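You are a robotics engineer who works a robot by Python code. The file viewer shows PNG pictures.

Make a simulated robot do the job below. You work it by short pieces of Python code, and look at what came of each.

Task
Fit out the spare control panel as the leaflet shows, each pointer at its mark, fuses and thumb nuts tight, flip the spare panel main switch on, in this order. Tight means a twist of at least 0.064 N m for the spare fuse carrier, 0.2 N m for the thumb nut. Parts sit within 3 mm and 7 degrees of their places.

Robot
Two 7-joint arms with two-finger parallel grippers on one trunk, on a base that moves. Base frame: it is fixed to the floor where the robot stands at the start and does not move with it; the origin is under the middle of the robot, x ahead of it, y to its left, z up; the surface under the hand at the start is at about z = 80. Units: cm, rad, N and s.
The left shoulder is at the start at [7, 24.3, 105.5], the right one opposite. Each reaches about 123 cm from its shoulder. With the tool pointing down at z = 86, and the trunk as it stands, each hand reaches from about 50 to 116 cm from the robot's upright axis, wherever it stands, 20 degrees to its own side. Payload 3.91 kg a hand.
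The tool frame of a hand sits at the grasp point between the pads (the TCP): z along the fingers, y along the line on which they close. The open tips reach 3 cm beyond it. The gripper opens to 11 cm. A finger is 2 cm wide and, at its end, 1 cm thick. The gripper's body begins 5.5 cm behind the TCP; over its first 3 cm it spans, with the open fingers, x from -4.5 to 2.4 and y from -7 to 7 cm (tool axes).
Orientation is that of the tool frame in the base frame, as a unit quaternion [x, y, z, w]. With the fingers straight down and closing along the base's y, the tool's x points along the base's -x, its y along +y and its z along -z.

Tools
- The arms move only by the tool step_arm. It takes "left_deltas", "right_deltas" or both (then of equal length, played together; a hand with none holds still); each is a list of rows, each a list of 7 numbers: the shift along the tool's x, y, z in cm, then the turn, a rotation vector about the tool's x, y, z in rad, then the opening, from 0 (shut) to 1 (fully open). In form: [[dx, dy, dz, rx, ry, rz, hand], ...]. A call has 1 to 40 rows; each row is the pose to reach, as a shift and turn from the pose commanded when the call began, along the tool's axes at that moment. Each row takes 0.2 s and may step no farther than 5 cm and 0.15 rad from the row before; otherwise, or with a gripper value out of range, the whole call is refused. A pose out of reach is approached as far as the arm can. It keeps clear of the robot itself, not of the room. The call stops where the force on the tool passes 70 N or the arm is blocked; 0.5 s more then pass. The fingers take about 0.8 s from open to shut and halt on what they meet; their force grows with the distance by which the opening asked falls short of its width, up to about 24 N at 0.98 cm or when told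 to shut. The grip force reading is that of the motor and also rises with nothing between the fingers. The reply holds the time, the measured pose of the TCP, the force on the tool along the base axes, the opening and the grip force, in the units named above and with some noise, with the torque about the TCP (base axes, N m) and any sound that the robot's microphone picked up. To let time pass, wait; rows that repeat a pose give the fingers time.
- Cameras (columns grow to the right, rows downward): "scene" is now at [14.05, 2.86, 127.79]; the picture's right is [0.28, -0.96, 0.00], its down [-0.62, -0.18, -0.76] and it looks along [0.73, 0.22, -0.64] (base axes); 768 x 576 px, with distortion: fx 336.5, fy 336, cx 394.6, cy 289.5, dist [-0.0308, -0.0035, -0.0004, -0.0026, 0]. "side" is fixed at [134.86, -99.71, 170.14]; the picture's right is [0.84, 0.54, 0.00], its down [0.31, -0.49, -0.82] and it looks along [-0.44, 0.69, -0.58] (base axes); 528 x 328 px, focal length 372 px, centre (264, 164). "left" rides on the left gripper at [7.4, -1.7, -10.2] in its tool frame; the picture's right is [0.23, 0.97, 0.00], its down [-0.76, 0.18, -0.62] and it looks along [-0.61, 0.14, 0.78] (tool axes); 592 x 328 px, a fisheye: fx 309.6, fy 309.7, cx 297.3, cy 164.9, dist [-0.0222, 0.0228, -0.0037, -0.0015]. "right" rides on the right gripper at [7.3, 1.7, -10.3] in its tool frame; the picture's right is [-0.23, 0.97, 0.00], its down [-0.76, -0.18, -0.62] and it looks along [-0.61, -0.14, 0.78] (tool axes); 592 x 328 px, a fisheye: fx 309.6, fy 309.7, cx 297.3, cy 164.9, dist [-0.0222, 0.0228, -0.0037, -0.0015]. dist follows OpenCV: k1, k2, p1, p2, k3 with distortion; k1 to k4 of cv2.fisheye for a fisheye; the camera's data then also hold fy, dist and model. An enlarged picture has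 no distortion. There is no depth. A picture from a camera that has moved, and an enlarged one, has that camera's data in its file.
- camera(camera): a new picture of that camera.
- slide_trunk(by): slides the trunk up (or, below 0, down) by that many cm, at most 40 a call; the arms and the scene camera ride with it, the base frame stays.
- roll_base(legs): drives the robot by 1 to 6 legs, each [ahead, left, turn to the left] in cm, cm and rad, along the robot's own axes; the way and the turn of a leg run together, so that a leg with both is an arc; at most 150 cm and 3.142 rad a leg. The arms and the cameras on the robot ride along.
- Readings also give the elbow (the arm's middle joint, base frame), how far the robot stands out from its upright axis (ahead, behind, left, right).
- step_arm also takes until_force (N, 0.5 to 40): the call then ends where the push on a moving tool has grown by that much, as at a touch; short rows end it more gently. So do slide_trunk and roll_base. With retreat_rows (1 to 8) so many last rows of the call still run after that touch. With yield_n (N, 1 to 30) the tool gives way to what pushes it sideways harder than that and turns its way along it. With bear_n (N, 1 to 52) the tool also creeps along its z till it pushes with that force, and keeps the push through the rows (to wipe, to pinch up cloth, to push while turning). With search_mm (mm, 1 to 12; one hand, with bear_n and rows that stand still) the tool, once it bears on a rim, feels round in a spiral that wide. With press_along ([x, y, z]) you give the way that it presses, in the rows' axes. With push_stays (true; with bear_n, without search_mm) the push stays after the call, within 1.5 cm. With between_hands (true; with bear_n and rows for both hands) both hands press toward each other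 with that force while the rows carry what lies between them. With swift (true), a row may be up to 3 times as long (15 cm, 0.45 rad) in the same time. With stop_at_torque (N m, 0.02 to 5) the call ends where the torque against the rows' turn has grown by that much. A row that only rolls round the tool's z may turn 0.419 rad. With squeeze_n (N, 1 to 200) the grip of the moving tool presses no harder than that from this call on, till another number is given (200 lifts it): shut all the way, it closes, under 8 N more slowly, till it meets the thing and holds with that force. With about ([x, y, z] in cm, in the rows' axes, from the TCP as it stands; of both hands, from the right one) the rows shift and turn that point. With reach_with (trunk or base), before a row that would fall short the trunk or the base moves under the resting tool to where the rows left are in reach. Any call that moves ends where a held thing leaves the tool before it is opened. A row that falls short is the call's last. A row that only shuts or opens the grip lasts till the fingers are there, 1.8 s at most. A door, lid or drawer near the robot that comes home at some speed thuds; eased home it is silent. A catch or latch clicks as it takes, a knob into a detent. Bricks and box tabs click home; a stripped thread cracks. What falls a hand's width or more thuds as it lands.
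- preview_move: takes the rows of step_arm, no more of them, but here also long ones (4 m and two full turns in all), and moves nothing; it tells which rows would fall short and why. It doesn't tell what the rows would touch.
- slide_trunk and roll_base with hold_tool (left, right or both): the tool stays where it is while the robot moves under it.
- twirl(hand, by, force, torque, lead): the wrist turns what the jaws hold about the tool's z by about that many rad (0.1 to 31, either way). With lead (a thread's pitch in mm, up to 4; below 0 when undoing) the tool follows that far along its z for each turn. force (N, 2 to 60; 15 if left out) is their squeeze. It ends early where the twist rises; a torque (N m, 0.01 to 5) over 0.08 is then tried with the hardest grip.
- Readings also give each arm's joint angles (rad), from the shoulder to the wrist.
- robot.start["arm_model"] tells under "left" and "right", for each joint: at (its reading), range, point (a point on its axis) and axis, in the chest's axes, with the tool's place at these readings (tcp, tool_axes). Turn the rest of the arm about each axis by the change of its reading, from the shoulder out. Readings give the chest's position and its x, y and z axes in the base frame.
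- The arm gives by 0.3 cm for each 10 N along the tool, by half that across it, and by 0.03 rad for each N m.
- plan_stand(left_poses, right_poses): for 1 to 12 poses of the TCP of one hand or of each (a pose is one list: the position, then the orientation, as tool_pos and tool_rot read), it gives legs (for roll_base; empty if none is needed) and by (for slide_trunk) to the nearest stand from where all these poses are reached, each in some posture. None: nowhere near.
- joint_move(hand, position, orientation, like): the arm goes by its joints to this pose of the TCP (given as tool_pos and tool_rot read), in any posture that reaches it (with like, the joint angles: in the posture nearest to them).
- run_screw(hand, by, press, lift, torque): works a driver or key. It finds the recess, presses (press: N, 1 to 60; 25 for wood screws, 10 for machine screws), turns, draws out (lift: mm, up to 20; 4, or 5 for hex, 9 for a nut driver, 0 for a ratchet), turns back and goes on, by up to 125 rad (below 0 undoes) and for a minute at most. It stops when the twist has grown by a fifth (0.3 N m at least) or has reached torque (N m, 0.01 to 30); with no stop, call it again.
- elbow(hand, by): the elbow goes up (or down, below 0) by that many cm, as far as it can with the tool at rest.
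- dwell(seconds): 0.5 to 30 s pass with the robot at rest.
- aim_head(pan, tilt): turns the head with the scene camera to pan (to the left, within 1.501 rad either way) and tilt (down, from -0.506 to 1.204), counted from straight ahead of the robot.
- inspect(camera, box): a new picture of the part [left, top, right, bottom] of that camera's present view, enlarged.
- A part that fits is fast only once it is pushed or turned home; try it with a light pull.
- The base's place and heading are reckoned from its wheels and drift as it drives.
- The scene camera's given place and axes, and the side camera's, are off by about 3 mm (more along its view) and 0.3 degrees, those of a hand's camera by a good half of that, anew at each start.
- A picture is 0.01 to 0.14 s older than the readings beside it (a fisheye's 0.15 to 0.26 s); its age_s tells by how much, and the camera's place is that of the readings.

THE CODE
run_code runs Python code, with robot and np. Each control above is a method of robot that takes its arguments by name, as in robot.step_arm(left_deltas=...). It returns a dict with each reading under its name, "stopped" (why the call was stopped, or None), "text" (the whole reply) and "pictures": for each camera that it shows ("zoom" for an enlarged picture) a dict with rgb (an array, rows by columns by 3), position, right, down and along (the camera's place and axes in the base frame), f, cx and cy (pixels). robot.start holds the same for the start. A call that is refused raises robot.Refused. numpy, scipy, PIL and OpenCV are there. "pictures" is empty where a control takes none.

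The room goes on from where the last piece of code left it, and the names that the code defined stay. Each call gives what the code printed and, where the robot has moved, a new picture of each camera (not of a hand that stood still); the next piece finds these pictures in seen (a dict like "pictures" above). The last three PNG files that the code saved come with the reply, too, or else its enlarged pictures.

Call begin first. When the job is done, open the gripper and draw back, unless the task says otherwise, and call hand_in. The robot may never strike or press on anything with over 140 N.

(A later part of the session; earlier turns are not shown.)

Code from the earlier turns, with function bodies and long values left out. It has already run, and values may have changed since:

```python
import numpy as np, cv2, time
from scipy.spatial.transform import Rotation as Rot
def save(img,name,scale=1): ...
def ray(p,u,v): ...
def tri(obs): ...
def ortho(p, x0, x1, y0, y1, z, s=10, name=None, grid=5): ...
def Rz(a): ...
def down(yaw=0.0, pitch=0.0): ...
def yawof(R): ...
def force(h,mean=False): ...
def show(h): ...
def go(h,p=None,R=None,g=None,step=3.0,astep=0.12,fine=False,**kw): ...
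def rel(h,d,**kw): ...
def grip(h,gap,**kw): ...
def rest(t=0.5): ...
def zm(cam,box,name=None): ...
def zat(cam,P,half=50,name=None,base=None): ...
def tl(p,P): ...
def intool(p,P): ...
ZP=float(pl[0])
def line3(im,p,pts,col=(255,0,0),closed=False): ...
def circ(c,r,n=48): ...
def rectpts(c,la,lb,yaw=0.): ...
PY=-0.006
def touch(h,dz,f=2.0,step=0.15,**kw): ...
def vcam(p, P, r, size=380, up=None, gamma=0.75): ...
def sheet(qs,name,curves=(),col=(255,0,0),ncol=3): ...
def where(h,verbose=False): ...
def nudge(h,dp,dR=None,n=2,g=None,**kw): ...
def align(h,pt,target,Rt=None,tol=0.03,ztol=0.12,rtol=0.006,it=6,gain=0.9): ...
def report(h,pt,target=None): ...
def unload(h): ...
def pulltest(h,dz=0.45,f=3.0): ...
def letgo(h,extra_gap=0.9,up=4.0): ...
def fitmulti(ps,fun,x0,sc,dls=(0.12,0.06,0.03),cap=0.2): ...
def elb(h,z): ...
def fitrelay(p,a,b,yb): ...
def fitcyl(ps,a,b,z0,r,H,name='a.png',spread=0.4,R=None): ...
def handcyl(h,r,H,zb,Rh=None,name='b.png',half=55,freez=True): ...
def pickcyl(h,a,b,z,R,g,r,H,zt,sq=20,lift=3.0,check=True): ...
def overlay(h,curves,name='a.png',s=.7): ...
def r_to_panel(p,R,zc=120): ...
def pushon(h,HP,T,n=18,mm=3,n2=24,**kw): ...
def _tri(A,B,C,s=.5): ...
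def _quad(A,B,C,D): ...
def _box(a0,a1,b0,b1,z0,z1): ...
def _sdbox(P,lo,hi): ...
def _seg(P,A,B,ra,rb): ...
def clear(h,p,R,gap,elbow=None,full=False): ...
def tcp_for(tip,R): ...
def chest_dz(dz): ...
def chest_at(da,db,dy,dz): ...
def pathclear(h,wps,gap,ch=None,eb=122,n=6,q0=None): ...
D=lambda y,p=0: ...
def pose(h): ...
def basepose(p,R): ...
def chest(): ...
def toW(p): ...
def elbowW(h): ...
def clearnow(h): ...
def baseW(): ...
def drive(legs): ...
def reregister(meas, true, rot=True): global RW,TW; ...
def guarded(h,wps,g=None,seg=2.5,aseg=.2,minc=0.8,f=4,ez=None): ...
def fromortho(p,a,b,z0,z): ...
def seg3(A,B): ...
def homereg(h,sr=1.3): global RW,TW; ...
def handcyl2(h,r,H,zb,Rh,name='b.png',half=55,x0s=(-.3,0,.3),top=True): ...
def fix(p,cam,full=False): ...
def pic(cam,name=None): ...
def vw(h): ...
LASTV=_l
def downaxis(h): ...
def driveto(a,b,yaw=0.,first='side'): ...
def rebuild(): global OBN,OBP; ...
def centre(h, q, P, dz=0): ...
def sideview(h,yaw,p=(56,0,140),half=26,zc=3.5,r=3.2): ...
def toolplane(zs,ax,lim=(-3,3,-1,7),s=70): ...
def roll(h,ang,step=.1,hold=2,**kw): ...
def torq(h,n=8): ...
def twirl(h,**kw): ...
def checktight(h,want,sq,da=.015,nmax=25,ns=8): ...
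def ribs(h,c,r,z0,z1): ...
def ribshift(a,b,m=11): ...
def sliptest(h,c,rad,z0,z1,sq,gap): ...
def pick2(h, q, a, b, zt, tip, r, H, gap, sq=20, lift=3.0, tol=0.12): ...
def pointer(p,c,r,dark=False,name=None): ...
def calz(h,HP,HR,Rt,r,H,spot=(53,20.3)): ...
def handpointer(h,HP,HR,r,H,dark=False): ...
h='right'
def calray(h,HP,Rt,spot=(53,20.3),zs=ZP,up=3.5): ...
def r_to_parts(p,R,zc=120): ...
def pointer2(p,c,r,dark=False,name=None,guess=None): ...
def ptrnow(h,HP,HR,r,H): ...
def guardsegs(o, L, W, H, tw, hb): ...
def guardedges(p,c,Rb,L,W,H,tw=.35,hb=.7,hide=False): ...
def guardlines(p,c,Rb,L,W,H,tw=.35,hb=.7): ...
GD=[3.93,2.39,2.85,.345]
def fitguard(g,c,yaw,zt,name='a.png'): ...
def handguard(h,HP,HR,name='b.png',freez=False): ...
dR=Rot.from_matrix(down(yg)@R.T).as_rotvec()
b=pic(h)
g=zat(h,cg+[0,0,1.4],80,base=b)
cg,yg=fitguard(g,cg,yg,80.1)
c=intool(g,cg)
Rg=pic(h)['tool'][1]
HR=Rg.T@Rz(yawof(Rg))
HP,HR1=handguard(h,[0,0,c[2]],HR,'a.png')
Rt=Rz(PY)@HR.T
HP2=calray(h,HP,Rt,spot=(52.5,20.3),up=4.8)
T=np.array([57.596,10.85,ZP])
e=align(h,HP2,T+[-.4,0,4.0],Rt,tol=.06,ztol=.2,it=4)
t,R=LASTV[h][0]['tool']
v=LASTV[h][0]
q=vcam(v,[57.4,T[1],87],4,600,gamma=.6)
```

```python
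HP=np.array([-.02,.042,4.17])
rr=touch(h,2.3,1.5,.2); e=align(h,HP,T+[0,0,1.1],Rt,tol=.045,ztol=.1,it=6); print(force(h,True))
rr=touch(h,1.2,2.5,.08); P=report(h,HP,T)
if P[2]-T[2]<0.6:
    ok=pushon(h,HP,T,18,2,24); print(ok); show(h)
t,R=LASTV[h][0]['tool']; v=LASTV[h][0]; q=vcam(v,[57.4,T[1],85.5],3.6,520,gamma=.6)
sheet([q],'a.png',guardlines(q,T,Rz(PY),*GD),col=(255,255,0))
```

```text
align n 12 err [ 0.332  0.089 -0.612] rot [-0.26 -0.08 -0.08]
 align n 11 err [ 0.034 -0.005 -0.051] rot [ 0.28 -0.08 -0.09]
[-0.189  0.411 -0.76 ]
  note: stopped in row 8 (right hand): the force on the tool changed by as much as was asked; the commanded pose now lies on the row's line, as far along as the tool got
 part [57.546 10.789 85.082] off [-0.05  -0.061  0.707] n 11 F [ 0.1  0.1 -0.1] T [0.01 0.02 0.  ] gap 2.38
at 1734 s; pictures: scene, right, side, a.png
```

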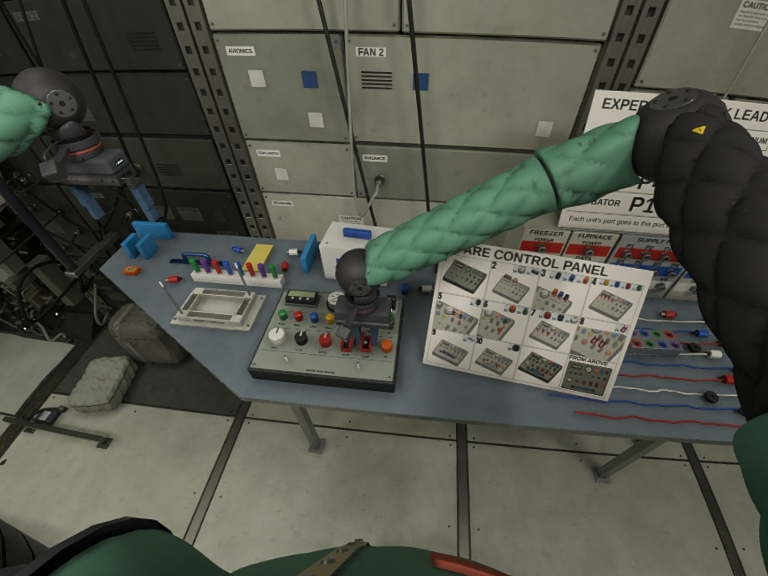

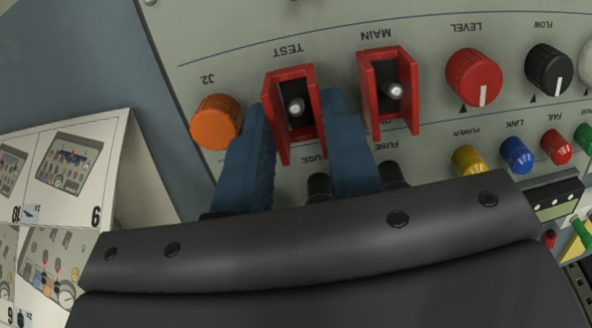

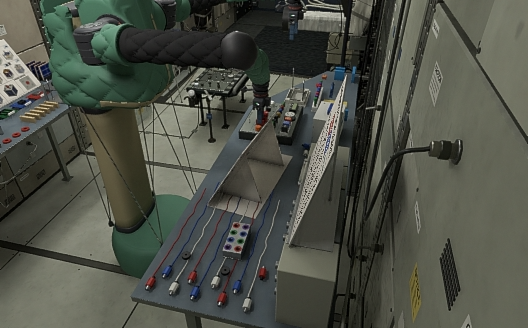

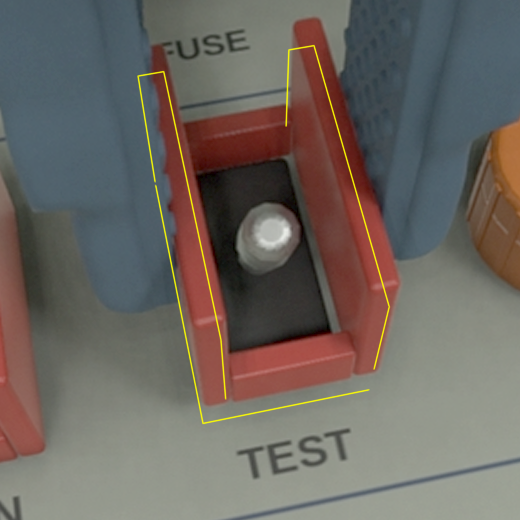

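```python
nudge(h,[.06,.06,0.05]); P=report(h,HP,T); rr=touch(h,0.8,2.5,.06); P=report(h,HP,T)
ok=pushon(h,HP,T,18,2,24); print(ok); show(h)
t,R=LASTV[h][0]['tool']; v=LASTV[h][0]; q=vcam(v,[57.4,T[1],85.5],3.6,520,gamma=.6)
sheet([q],'a.png',guardlines(q,T,Rz(PY),*GD),col=(255,255,0))
```

```text
part [57.647 10.881 85.111] off [0.051 0.031 0.736] n 11 F [ 0.  -0.4  0. ] T [-0.01  0.03  0.  ] gap 2.38
  note: stopped in row 11 (right hand): the force on the tool changed by as much as was asked; the commanded pose now lies on the row's line, as far along as the tool got
 part [57.629 10.86  84.643] off [0.033 0.01  0.268] n 10 F [-0.3 -0.1 -0.2] T [-0.01  0.03 -0.02] gap 2.38
  bear: the right tool went since the first touch: [-0.01, -0.05, -0.07] | heard: snap | stopped in row 7 (right hand): it sank and bears again, or is held from two sides; the commanded pose is now the measured one
 part [57.604 10.838 84.376] off [ 0.008 -0.012  0.002] n 10 F [-0.5  0.4 -1.4] T [ 0.01  0.01 -0.04] gap 2.38
True
right p [57.65 10.77 88.76] yaw -0.2 zax [ 0.  0. -1.] F [ 0.  -0.2 -1.4] T [ 0.01  0.01 -0.04] gap 2.38 gf 18.5 elb [ 61. -33. 133.] q [ 1.67  0.19 -2.1   1.94  1.47 -1.05  1.75] stop None
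at 1741 s; pictures: scene, right, side, a.png
```

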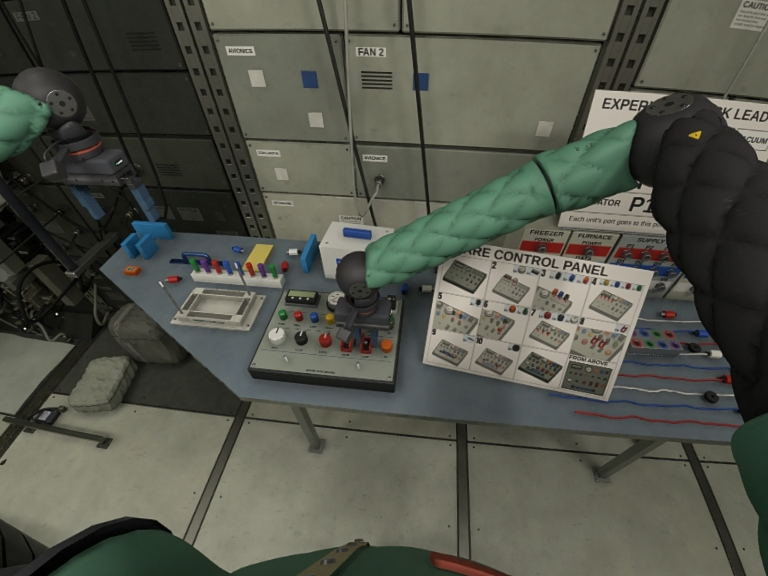

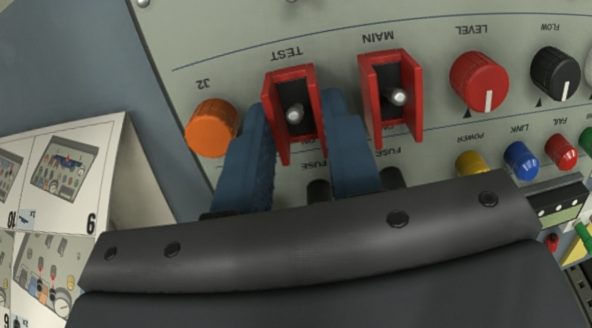

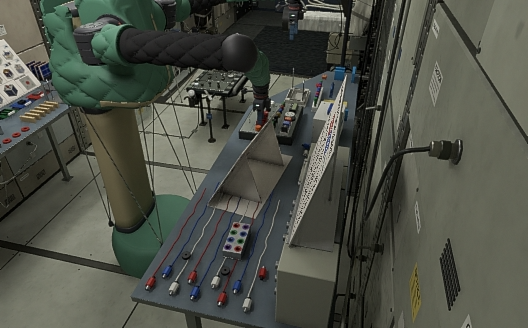

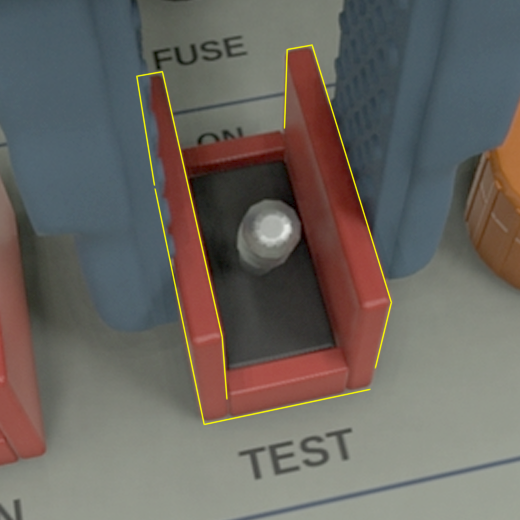

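```python
print(pulltest(h)); unload(h); letgo(h,0.9,5.5)
r_to_parts([53,-68.3,100],D(0)); elb(h,127)
b=pic('scene'); zm('scene',[420,325,520,385],'a.png'); zm('scene',[515,340,620,405],'b.png')
```

```text
pull: F0 [-0.8  0.2  1.9] stopped dz 0.00 F [-0.9  0.9 -1.6]
True
at 1759 s; pictures: scene, right, side, a.png, b.png
```

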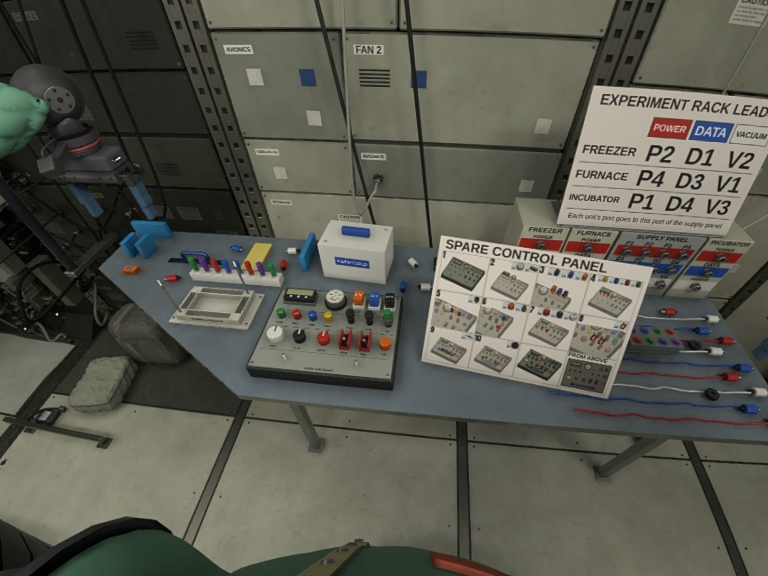

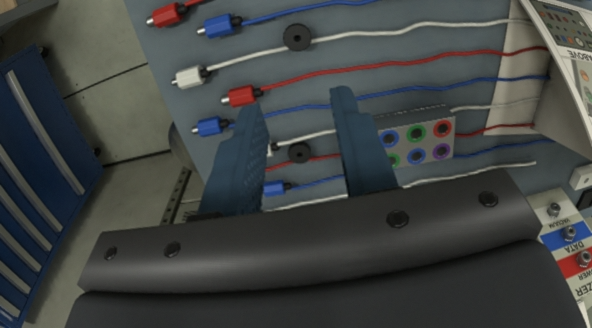

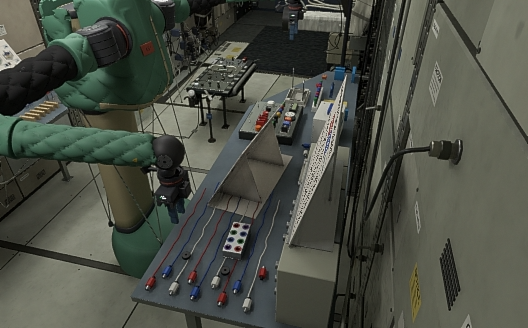

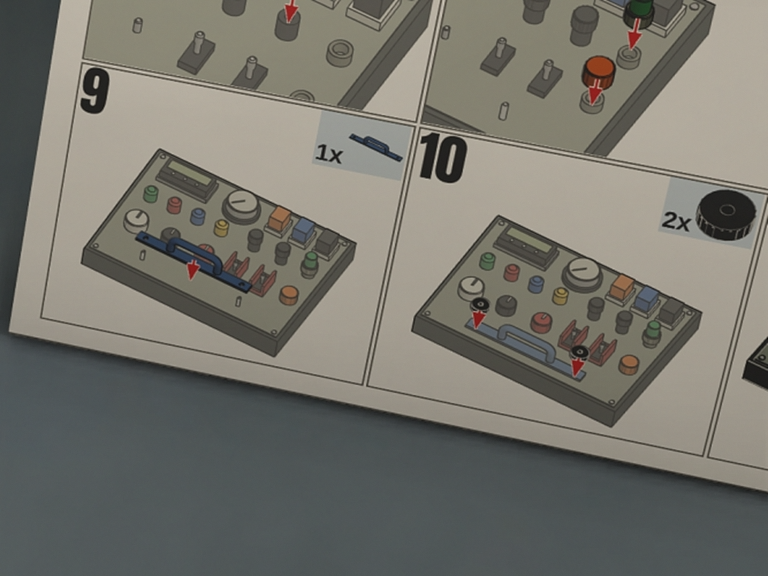

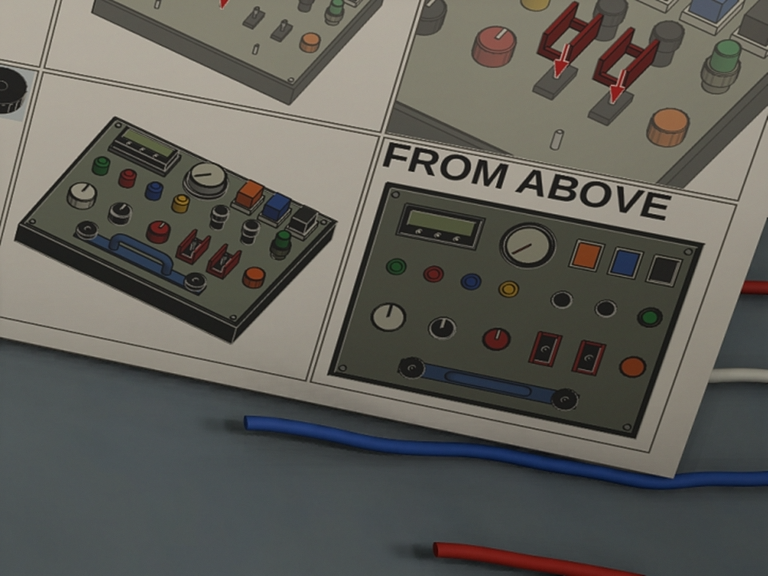

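```python
h='left'; show(h)
go(h,[82,68,108],D(-45)); go(h,[86,69,101],D(-90),step=2,until_force=5); elb(h,128); rest(.6); show(h); print(clearnow(h))
b=pic(h); ortho(b,72,100,52,92,80.3,22,'a.png',2); L0=zat(h,[86.1,69,81],130,base=b); save(L0['rgb'],'b.png')
```

```text
left p [ 63.91  57.75 116.03] yaw 0.0 zax [ 0.004  0.001 -1.   ] F [ 1.1 -0.4  0. ] T [-0.03  0.01  0.04] gap 10.99 gf 0.1 elb [ 18.  77. 128.] q [ 1.44  1.45 -1.31  1.91  1.6  -1.7   0.46] stop None
left p [ 86.12  68.82 100.9 ] yaw -89.9 zax [-0.001 -0.006 -1.   ] F [ 0.4  0.4 -0.2] T [0.02 0.02 0.01] gap 10.99 gf 0.0 elb [ 36.  69. 128.] q [ 1.56  1.08 -1.74  1.15  1.64 -1.4  -1.5 ] stop None
[(9.8, 'body', 'wall'), (9.9, 'fingers', 'wall'), (12.4, 'wrist', 'wall')]
at 1767 s; pictures: scene, left, side, a.png, b.png
```

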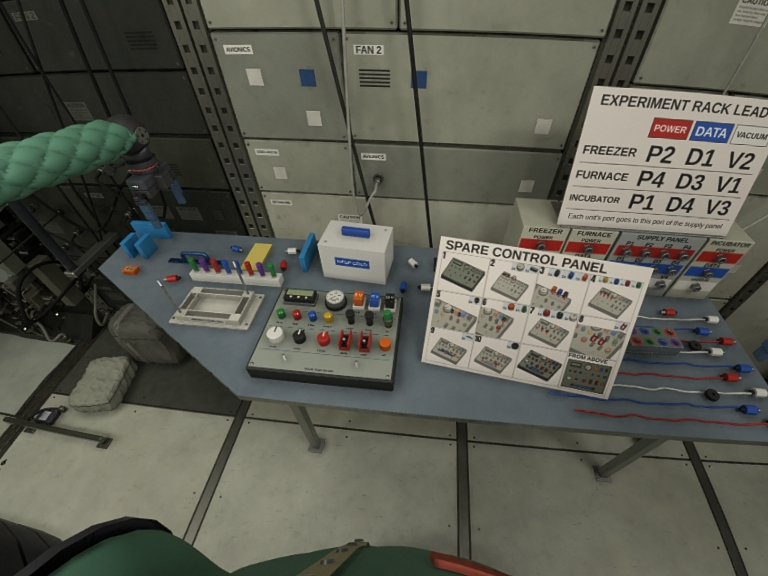

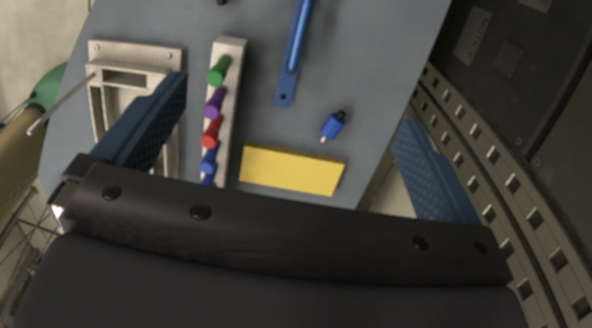

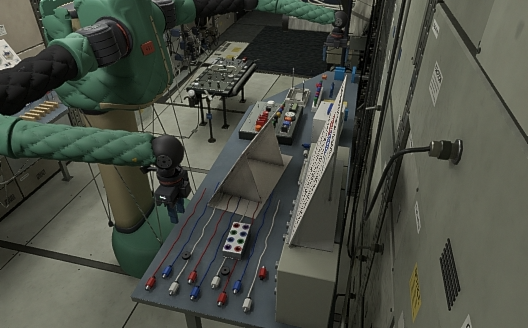

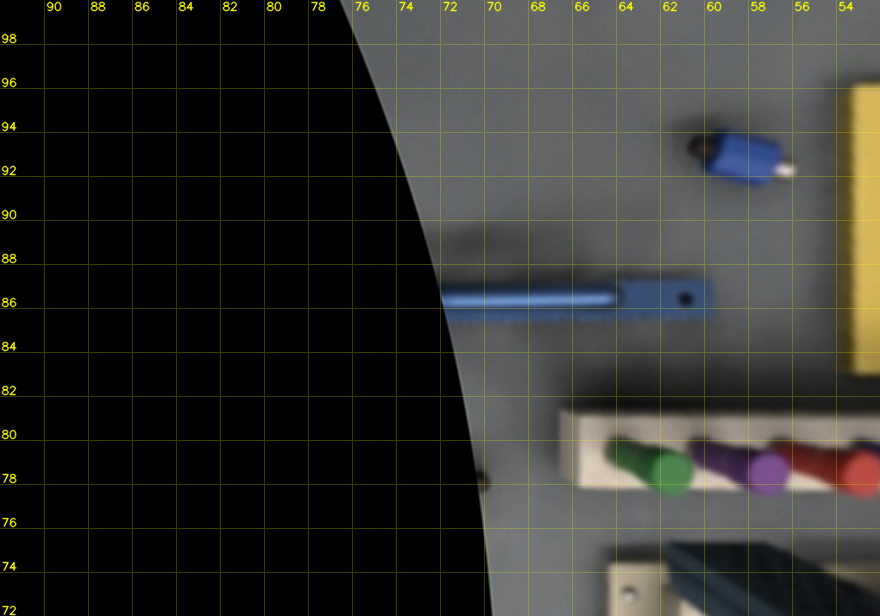

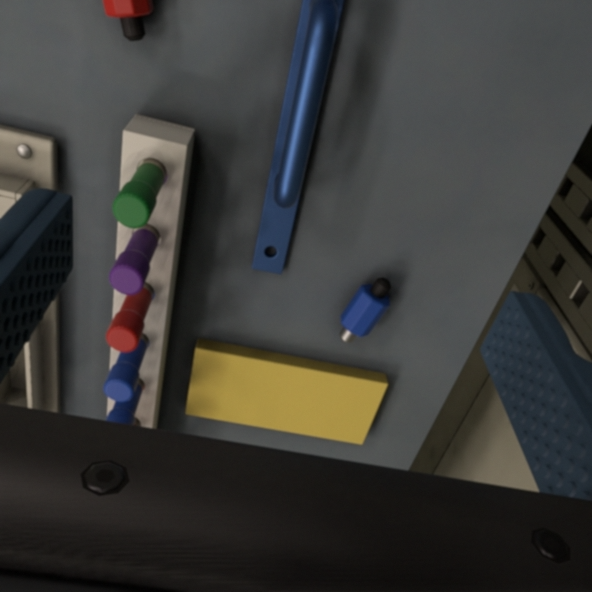

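```python
go(h,[86.3,76,97],D(-90),step=2,until_force=5); rest(.6); b=pic(h); L1=[zat(h,[86.2,77,80.3],50,base=b),zat(h,[86.2,69,82],70,base=b),zat(h,[86.2,61,80.3],50,base=b)]; L1b=b
go(h,[82,69,97],D(0),step=2,until_force=5); elb(h,126); rest(.6); b=pic(h); L2=[zat(h,[86.2,77,80.3],50,base=b),zat(h,[86.2,69,82],90,base=b),zat(h,[86.2,61,80.3],50,base=b)]; L2b=b
cs=[[86.2,77,80.3],[86.2,69,82],[86.2,61,80.3]]
Q1=[vcam(p,c_,r_,380,gamma=.6) for p,c_,r_ in zip(L1,cs,(2.5,5,2.5))]; Q2=[vcam(p,c_,r_,380,gamma=.6) for p,c_,r_ in zip(L2,cs,(2.5,6,2.5))]
sheet(Q1+Q2,'a.png')
```

```text
at 1776 s; pictures: scene, left, side, a.png
```

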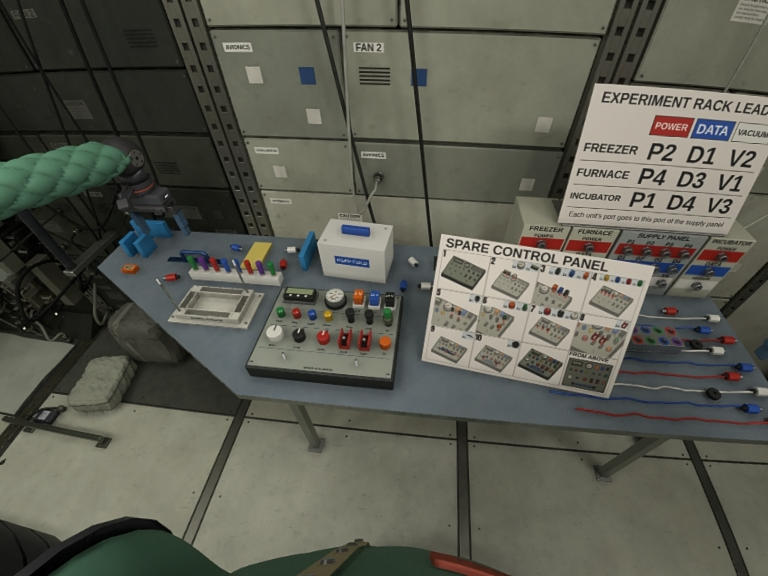

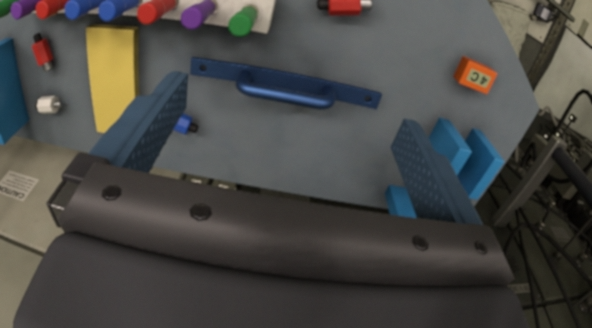

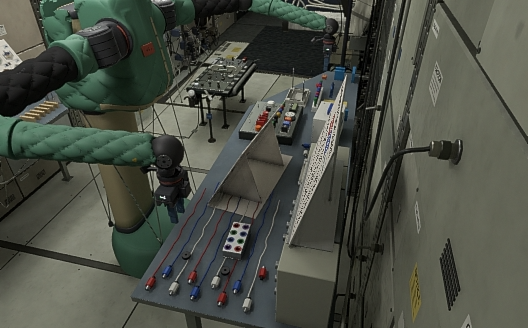

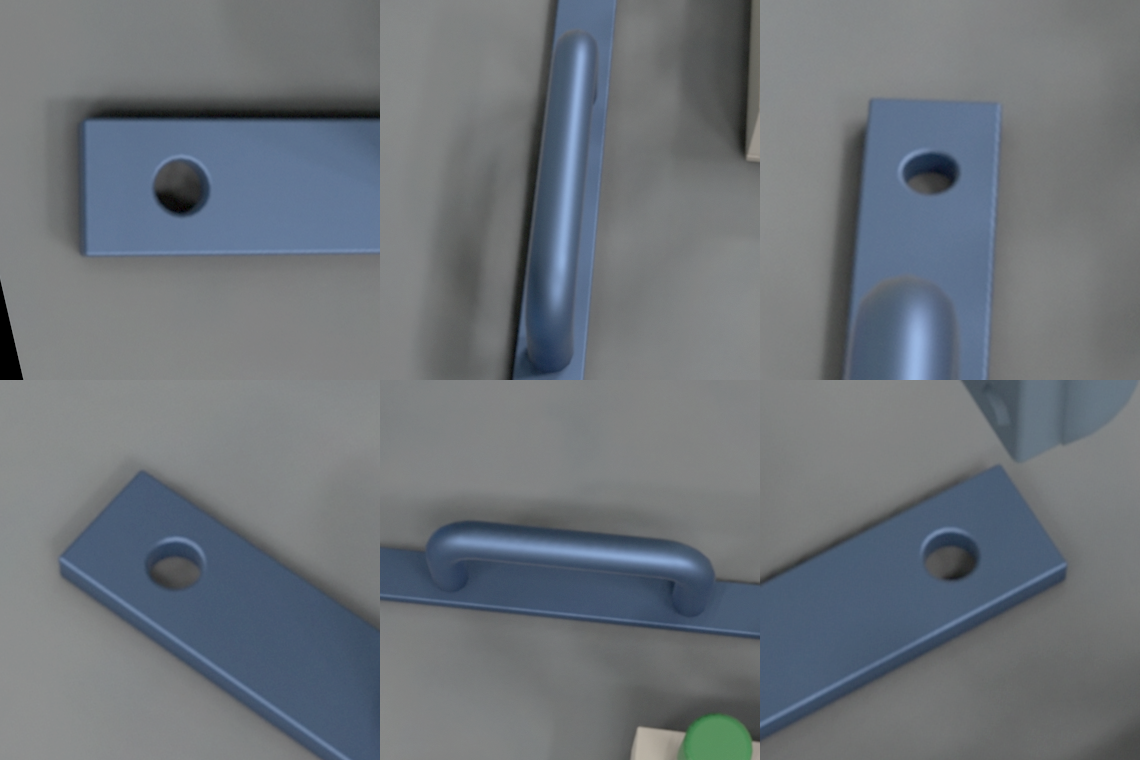

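```python
HL,eL=tri([(Q1[0],181.5,187),(Q2[0],176,563.5-380)]); HRt,eR=tri([(Q1[2],930-760,172),(Q2[2],950-760,554-380)])
print(HL.round(3),eL,HRt.round(3),eR,np.linalg.norm(HL-HRt))
for a_,b_ in [((83,120),(141,470-380)),((83,254),(60,557-380))]: print('corner',tri([(Q1[0],*a_),(Q2[0],*b_)]))
for a_,b_ in [((870-760,99),(1000-760,464-380)),((1002-760,103),(1066-760,564-380))]: print('corner',tri([(Q1[2],*a_),(Q2[2],*b_)]))
# loop: rays to the top bar's two silhouettes, cut with the bar's middle plane
am=(HL[0]+HRt[0])/2
def ona(p,u,v,a):
    w=ray(p,u,v); o=p['position']; return o+w*(a-o[0])/w[0]
w1=ray(Q2[1],570-380,529-380); w2=ray(Q2[1],570-380,568-380); wm=(w1+w2)/np.linalg.norm(w1+w2); o=Q2[1]['position']; Cc=o+wm*(am-o[0])/wm[0]; print('loop axis',Cc.round(2),'radius',np.linalg.norm(Cc-o)*np.arccos(w1@w2)/2)
print(ona(Q2[1],426-380,552-380,am),ona(Q2[1],715-380,578-380,am))
print(ona(Q2[0],60,573-380,tri([(Q1[0],83,254),(Q2[0],60,557-380)])[0][0]))
```

```text
[86.188 77.159 80.354] [0.057, 0.057] [86.421 60.872 80.421] [0.072, 0.072] 16.2887305187106
corner (array([87.045, 78.462, 80.281]), [0.064, 0.064])
corner (array([85.316, 78.444, 80.276]), [0.042, 0.042])
corner (array([87.318, 59.598, 80.343]), [0.081, 0.081])
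corner (array([85.541, 59.619, 80.435]), [0.07, 0.07])
loop axis [86.3  69.01 83.32] radius 0.5900840192430528
[86.304 73.661 81.885] [86.304 64.491 82.411]
[85.316 78.532 79.71 ]
at 1776 s; pictures: none, as the robot has not moved
```

```python
HC=(HL+HRt)/2; hy=np.arctan2(*(HL-HRt)[1::-1]); print(HC,np.degrees(hy))
grip(h,3.4); RH=down(hy-np.pi)
go(h,[HC[0],HC[1],96],RH,step=2); elb(h,127); go(h,[HC[0],HC[1],89],RH,step=1.5,until_force=3); rest(.6); show(h)
def handlelines(c,Rb):
    # c = middle of the plate's top; x along the handle
    L=[rectpts([0,0,0],18.9,1.76),circ([8.165,0,0],.37),circ([-8.165,0,0],.37),circ([4.0,0,0],.6),circ([-4.0,0,0],.6)]
    return [np.array(c)+np.vstack([np.linspace(l[i],l[i+1],8) for i in range(len(l)-1)])@Rb.T for l in L]
b=pic(h); z=zm(h,[200,0,400,200]); sheet([z],'a.png',handlelines(HC,Rz(hy)),col=(255,255,0)); print(z['tool'][0].round(2))
```

```text
[86.304 69.015 80.387] 90.81948904288895
left p [86.27 69.08 89.11] yaw -89.0 zax [ 0.001  0.008 -1.   ] F [0.4 0.2 0.6] T [-0.01  0.   -0.01] gap 3.41 gf 0.0 elb [ 38.  68. 123.] q [ 1.42  1.02 -1.75  1.07  1.64 -1.26 -1.51] stop None
[86.25 69.18 89.28]
at 1786 s; pictures: scene, left, side, a.png
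```

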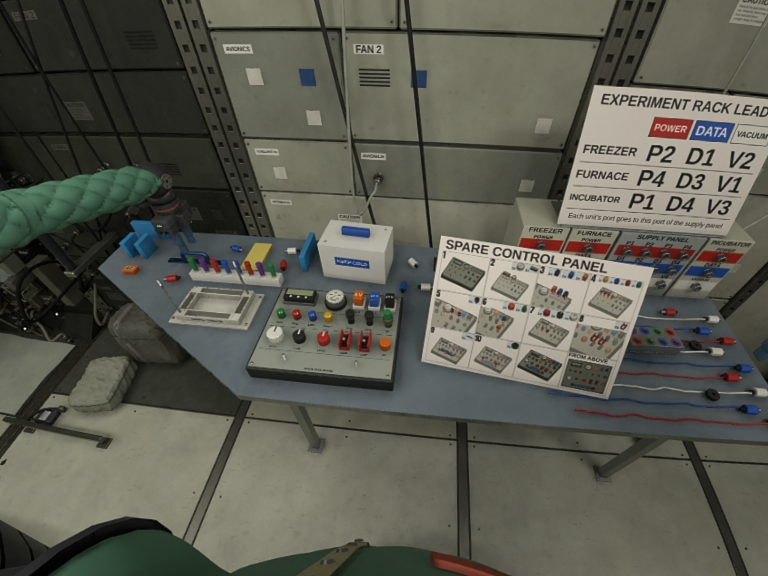

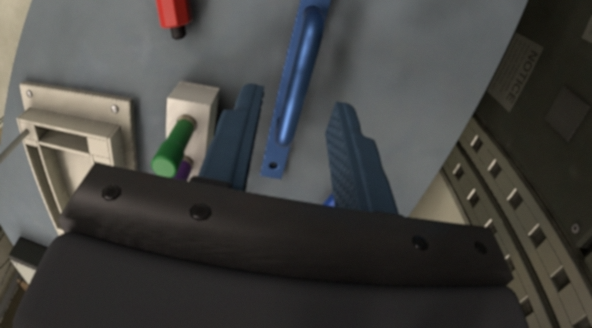

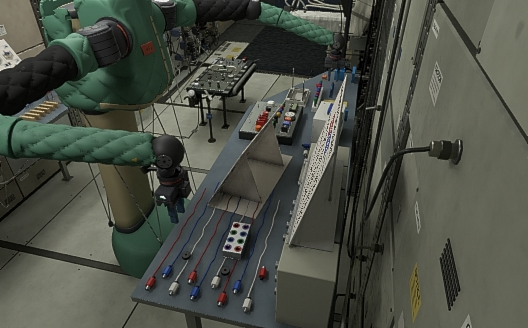

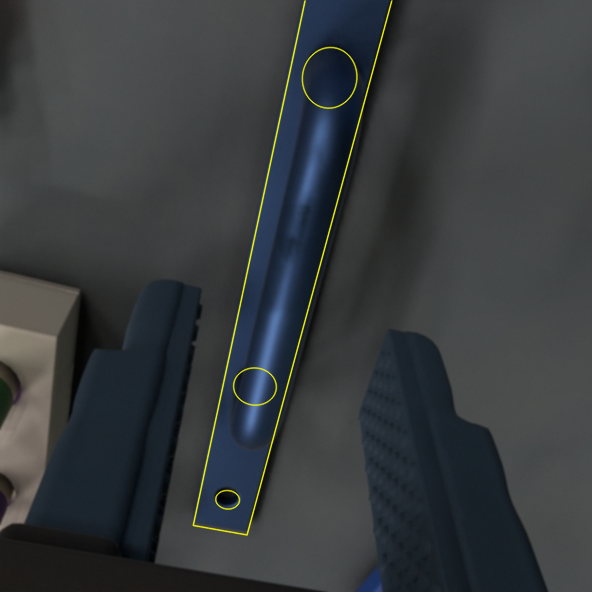

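```python
t,R=z['tool']; e=HC+[0,0,3.45]-t; dR=Rot.from_matrix(RH@R.T).as_rotvec(); nudge(h,[e[0],e[1],0],dR); rr=touch(h,-e[2],3,.3); rest(.6); show(h)
def segedges(p,segs,n=8):
    pts=[];nr=[]; o=p['position']
    for a,b in segs:
        a=np.array(a);b=np.array(b); m=max(2,int(np.linalg.norm(b-a)*n/2)); P=a+(b-a)*((np.arange(m)+.5)/m)[:,None]; N=np.cross(b-a,P-o); pts.append(P); nr.append(N/np.linalg.norm(N,axis=1)[:,None])
    return np.vstack(pts),np.vstack(nr)
b=pic(h); zf=zat(h,HRt,40,base=b); zn=zat(h,HC+[0,4,0],70,base=b)
qf=vcam(zf,HRt,2.4,440,gamma=.5); qn=vcam(zn,HC+[0,3.5,0],3.5,440,gamma=.5,up=[0,-1,0])
sheet([qf,qn],'a.png',handlelines(HC,Rz(hy)),col=(255,255,0)); print(intool(zf,HC).round(3))
```

```text
left p [86.38 68.87 83.66] yaw -89.0 zax [ 0.  0. -1.] F [ 0.2 -0.9  1.3] T [-0.01  0.01 -0.01] gap 3.41 gf 0.1 elb [ 40.  66. 121.] q [ 1.35  0.98 -1.75  1.01  1.66 -1.19 -1.54] stop None
[ 0.186 -0.049  3.335]
at 1791 s; pictures: scene, left, side, a.png
```

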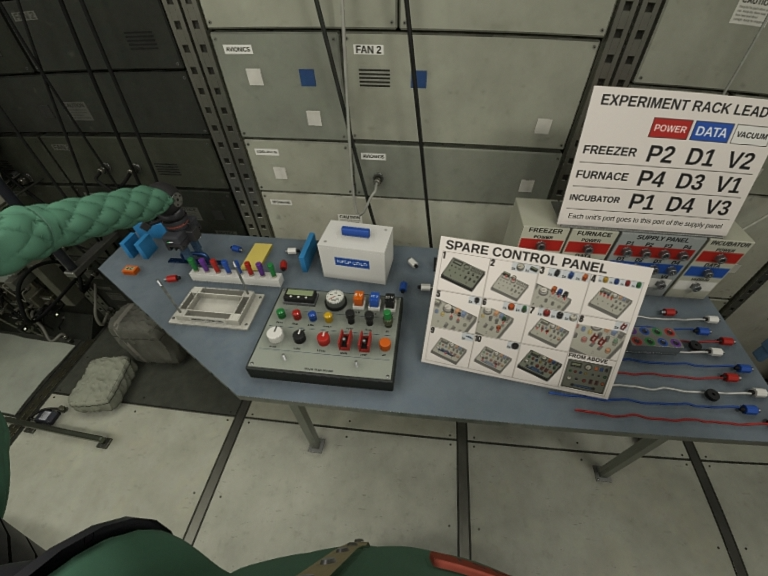

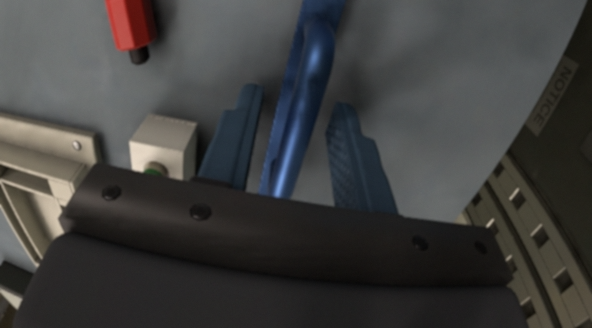

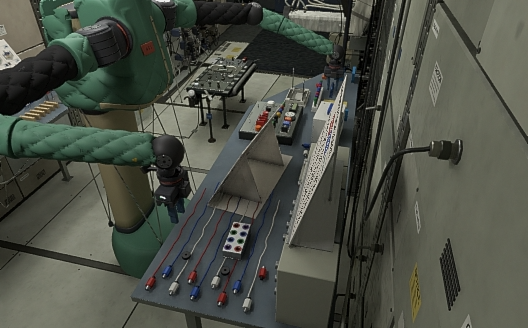

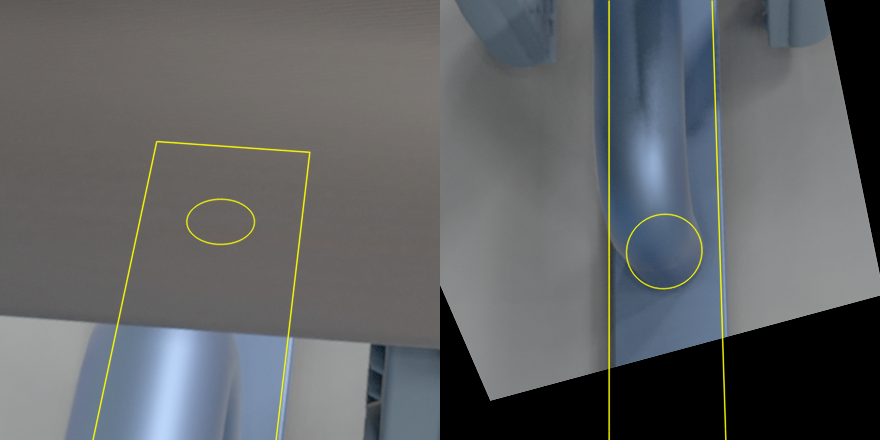

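```python
cH=intool(zf,HC); grip(h,0,squeeze_n=24); show(h); bb=pic(h); HRh=bb['tool'][1].T@Rz(yawof(bb['tool'][1])+np.pi); zn1=zat(h,tl(bb,[4,0,3.3]),70,base=bb)
rr=touch(h,-3,6,.25); rel(h,[0,0,17],step=1.5,until_force=6); rest(.6); show(h)
bb=pic(h); zn2=zat(h,tl(bb,[4,0,3.3]),70,base=bb)
ims=[]
for z_ in (zn1,zn2):
    t,R=z_['tool']; q=vcam(z_,tl(z_,[3.5,0,3.3]),3.2,440,gamma=.5,up=-R[:,0]); im=q['rgb'].copy()
    for l in handlelines(t+R@[cH[0],0,cH[2]],R@HRh): line3(im,q,l,(255,255,0))
    ims.append(im)
save(np.hstack(ims),'a.png'); print(HRh.round(3))
```

```text
left p [86.49 68.83 83.79] yaw -89.0 zax [-0.003  0.    -1.   ] F [ 0.3 -0.5  1.3] T [ 0.1  -0.03 -0.07] gap 1.09 gf 24.0 elb [ 40.  66. 121.] q [ 1.35  0.98 -1.75  1.    1.66 -1.19 -1.54] stop None
left p [ 86.26  68.66 103.56] yaw -89.0 zax [-0.003  0.    -1.   ] F [ 0.3 -0.2 -0.9] T [ 0.01  0.01 -0.02] gap 1.09 gf 24.1 elb [ 36.  69. 129.] q [ 1.6   1.08 -1.73  1.16  1.64 -1.45 -1.48] stop None
[[ 1.    -0.    -0.002]
 [ 0.    -1.     0.002]
 [-0.002 -0.002 -1.   ]]
at 1803 s; pictures: scene, left, side, a.png
```

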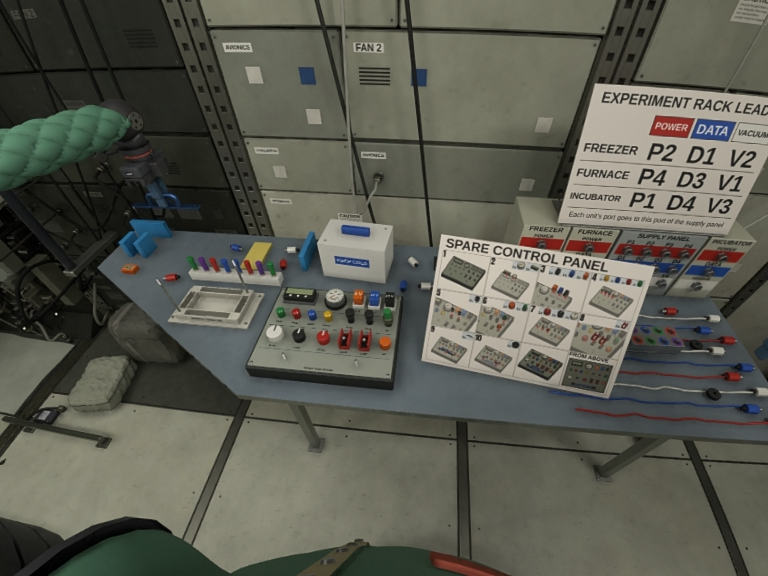

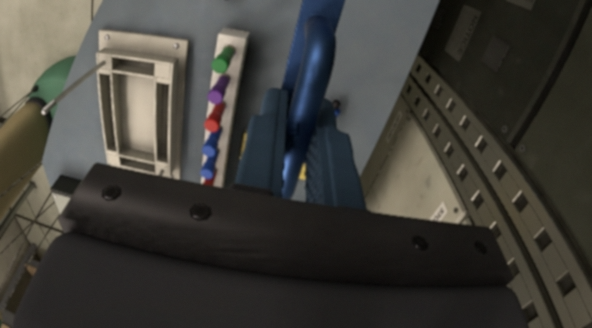

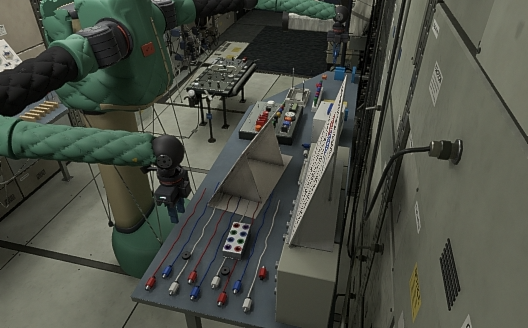

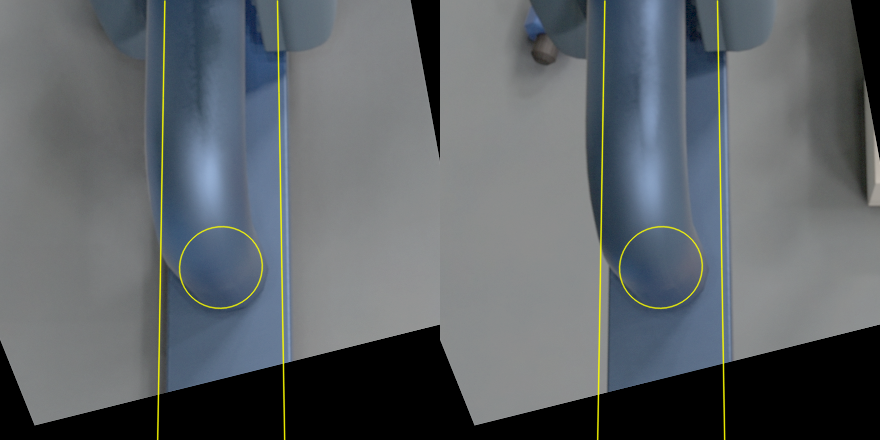

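```python
SL=np.array([52.05,28.222,ZP]); SR=np.array([51.945,11.893,ZP]); TC=(SL+SR)/2; sy=np.arctan2(*(SL-SR)[1::-1]); print(TC,np.degrees(sy),np.linalg.norm(SL-SR))
RtH=Rz(sy)@HRh.T
go(h,[66,45,106],RtH); go(h,[TC[0],TC[1],102],RtH); elb(h,126); go(h,[TC[0],TC[1],95],RtH,step=1.5,until_force=4); rest(.6); show(h)
def fithandle(h,HPt,HR,name='b.png'):
    bb=pic(h); z=zat(h,tl(bb,[4,0,3.3]),70,base=bb); t,R=z['tool']
    def fun(p,x):
        c=t+R@(np.array(HPt)+[0,x[0],0]); Rb=R@Rot.from_rotvec([0,0,x[1]]).as_matrix()@HR; w=x[2]/2; o=Rb.T@(p['position']-c); s=np.sign(o[1])
        S=[([1.4,s*w,-.5],[5.3,s*w,-.5]),([4.3,-s*w,0],[5.6,-s*w,0])]
        return segedges(p,[(c+Rb@np.array(a),c+Rb@np.array(b)) for a,b in S],16)
    x,s=max((fitmulti([z],fun,[y0,0,1.78],[.05,.01,.03],dls=(.08,.04,.025)) for y0 in(-.1,0,.1)),key=lambda t:t[1]); print(' handle y %.3f turn %.2f width %.3f score %.2f'%(HPt[1]+x[0],np.degrees(x[1]),x[2],s))
    q=vcam(z,tl(z,[3.5,0,3.3]),3.0,500,gamma=.5,up=-R[:,0]); sheet([q],name,handlelines(t+R@(np.array(HPt)+[0,x[0],0]),R@Rot.from_rotvec([0,0,x[1]]).as_matrix()@HR),col=(255,255,0)); return x
HPt=np.array([cH[0],0,cH[2]]); xh=fithandle(h,HPt,HRh)
t,R,n=where(h,True); print(t+R@HPt, np.degrees(yawof(R)))
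```

```text
[51.998 20.058 84.374] 89.63157732055322 16.32933758607495
left p [51.98 20.07 95.19] yaw -90.5 zax [ 0.004 -0.002 -1.   ] F [-0.8 -0.5 -1.3] T [-0.    0.02  0.  ] gap 1.09 gf 24.1 elb [ 38.  68. 124.] q [ 1.44  1.03 -1.77  2.36  1.29 -1.4  -0.22] stop None
 handle y -0.090 turn 0.01 width 1.826 score 0.99
locate: n 9 rms 0.002 d [-0.035 -0.034  0.001] [-0.04 -0.07  0.05]
[51.991 20.277 92.005] -90.3491357503789
at 1814 s; pictures: scene, left, side, b.png
```

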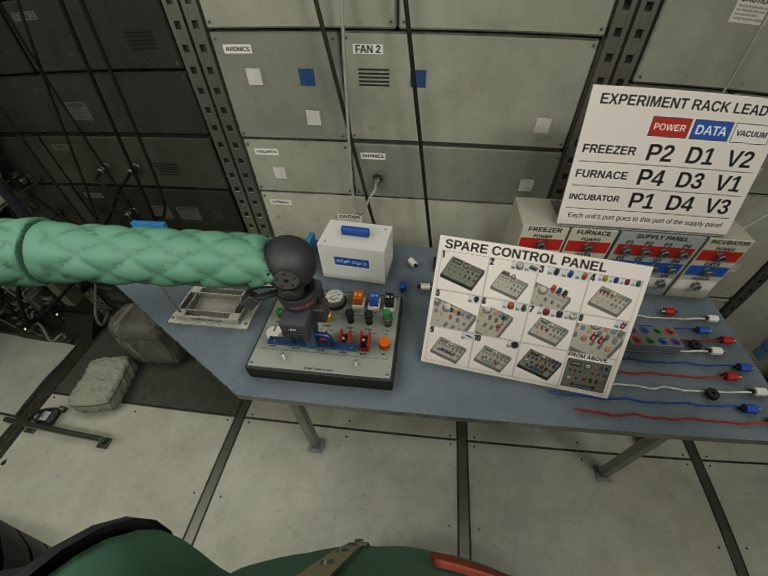

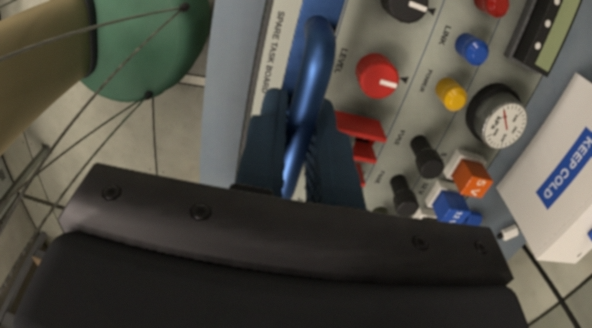

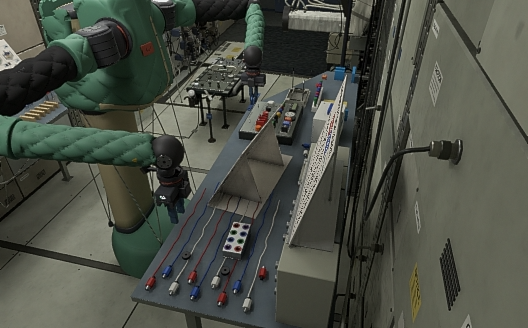

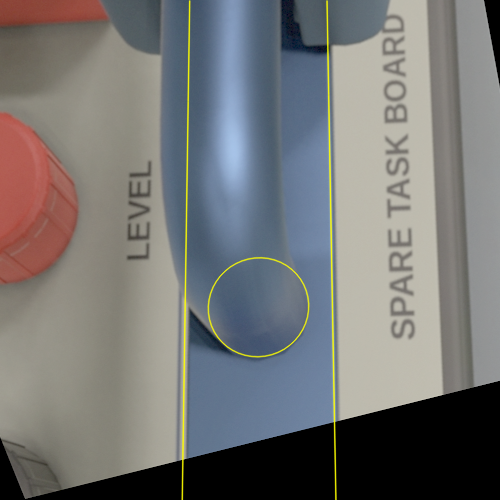

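```python
HPt=np.array([cH[0],-.09,cH[2]])
e=align(h,HPt,[TC[0],TC[1],89.0],RtH,tol=.1,ztol=.3,it=2); e=align(h,HPt,[TC[0],TC[1],87.4],RtH,tol=.04,ztol=.08,rtol=.003,it=6); print(force(h,True))
def holes(name='a.png',lines=True):
    t,R=LASTV[h][0]['tool']; b=pic('scene'); qs=[]
    for S in (SL,SR):
        z=zat('scene',S+[0,0,2],24,base=b); qs.append(vcam(z,S+[0,0,2],2.6,520,gamma=.5))
    cur=handlelines(t+R@HPt,R@HRh)[:3]+[circ(S+[0,0,dz],.3) for S in(SL,SR) for dz in(0,2.186)]
    sheet(qs,name,cur if lines else (),col=(255,255,0)); return qs
qs=holes(); sheet(qs,'b.png')
```

```text
align n 9 err [ 0.097 -0.218 -3.007] rot [ 0.08  0.21 -0.02]
 align n 10 err [-0.036 -0.129 -0.071] rot [0.09 0.12 0.  ]
 align n 9 err [-0.025 -0.029  0.035] rot [ 0.08  0.16 -0.01]
 align n 9 err [-0.022 -0.026 -1.568] rot [0.08 0.15 0.  ]
 align n 8 err [0.081 0.056 0.049] rot [0.11 0.14 0.  ]
 align n 8 err [-0.009  0.049 -0.003] rot [ 0.11 -0.38 -0.  ]
 align n 8 err [-0.068 -0.069  0.   ] rot [-0.01  0.02 -0.  ]
 align n 8 err [ 0.009 -0.016  0.029] rot [-0.03  0.05 -0.02]
[ 0.272  0.246 -0.9  ]
at 1823 s; pictures: scene, left, side, a.png, b.png
```

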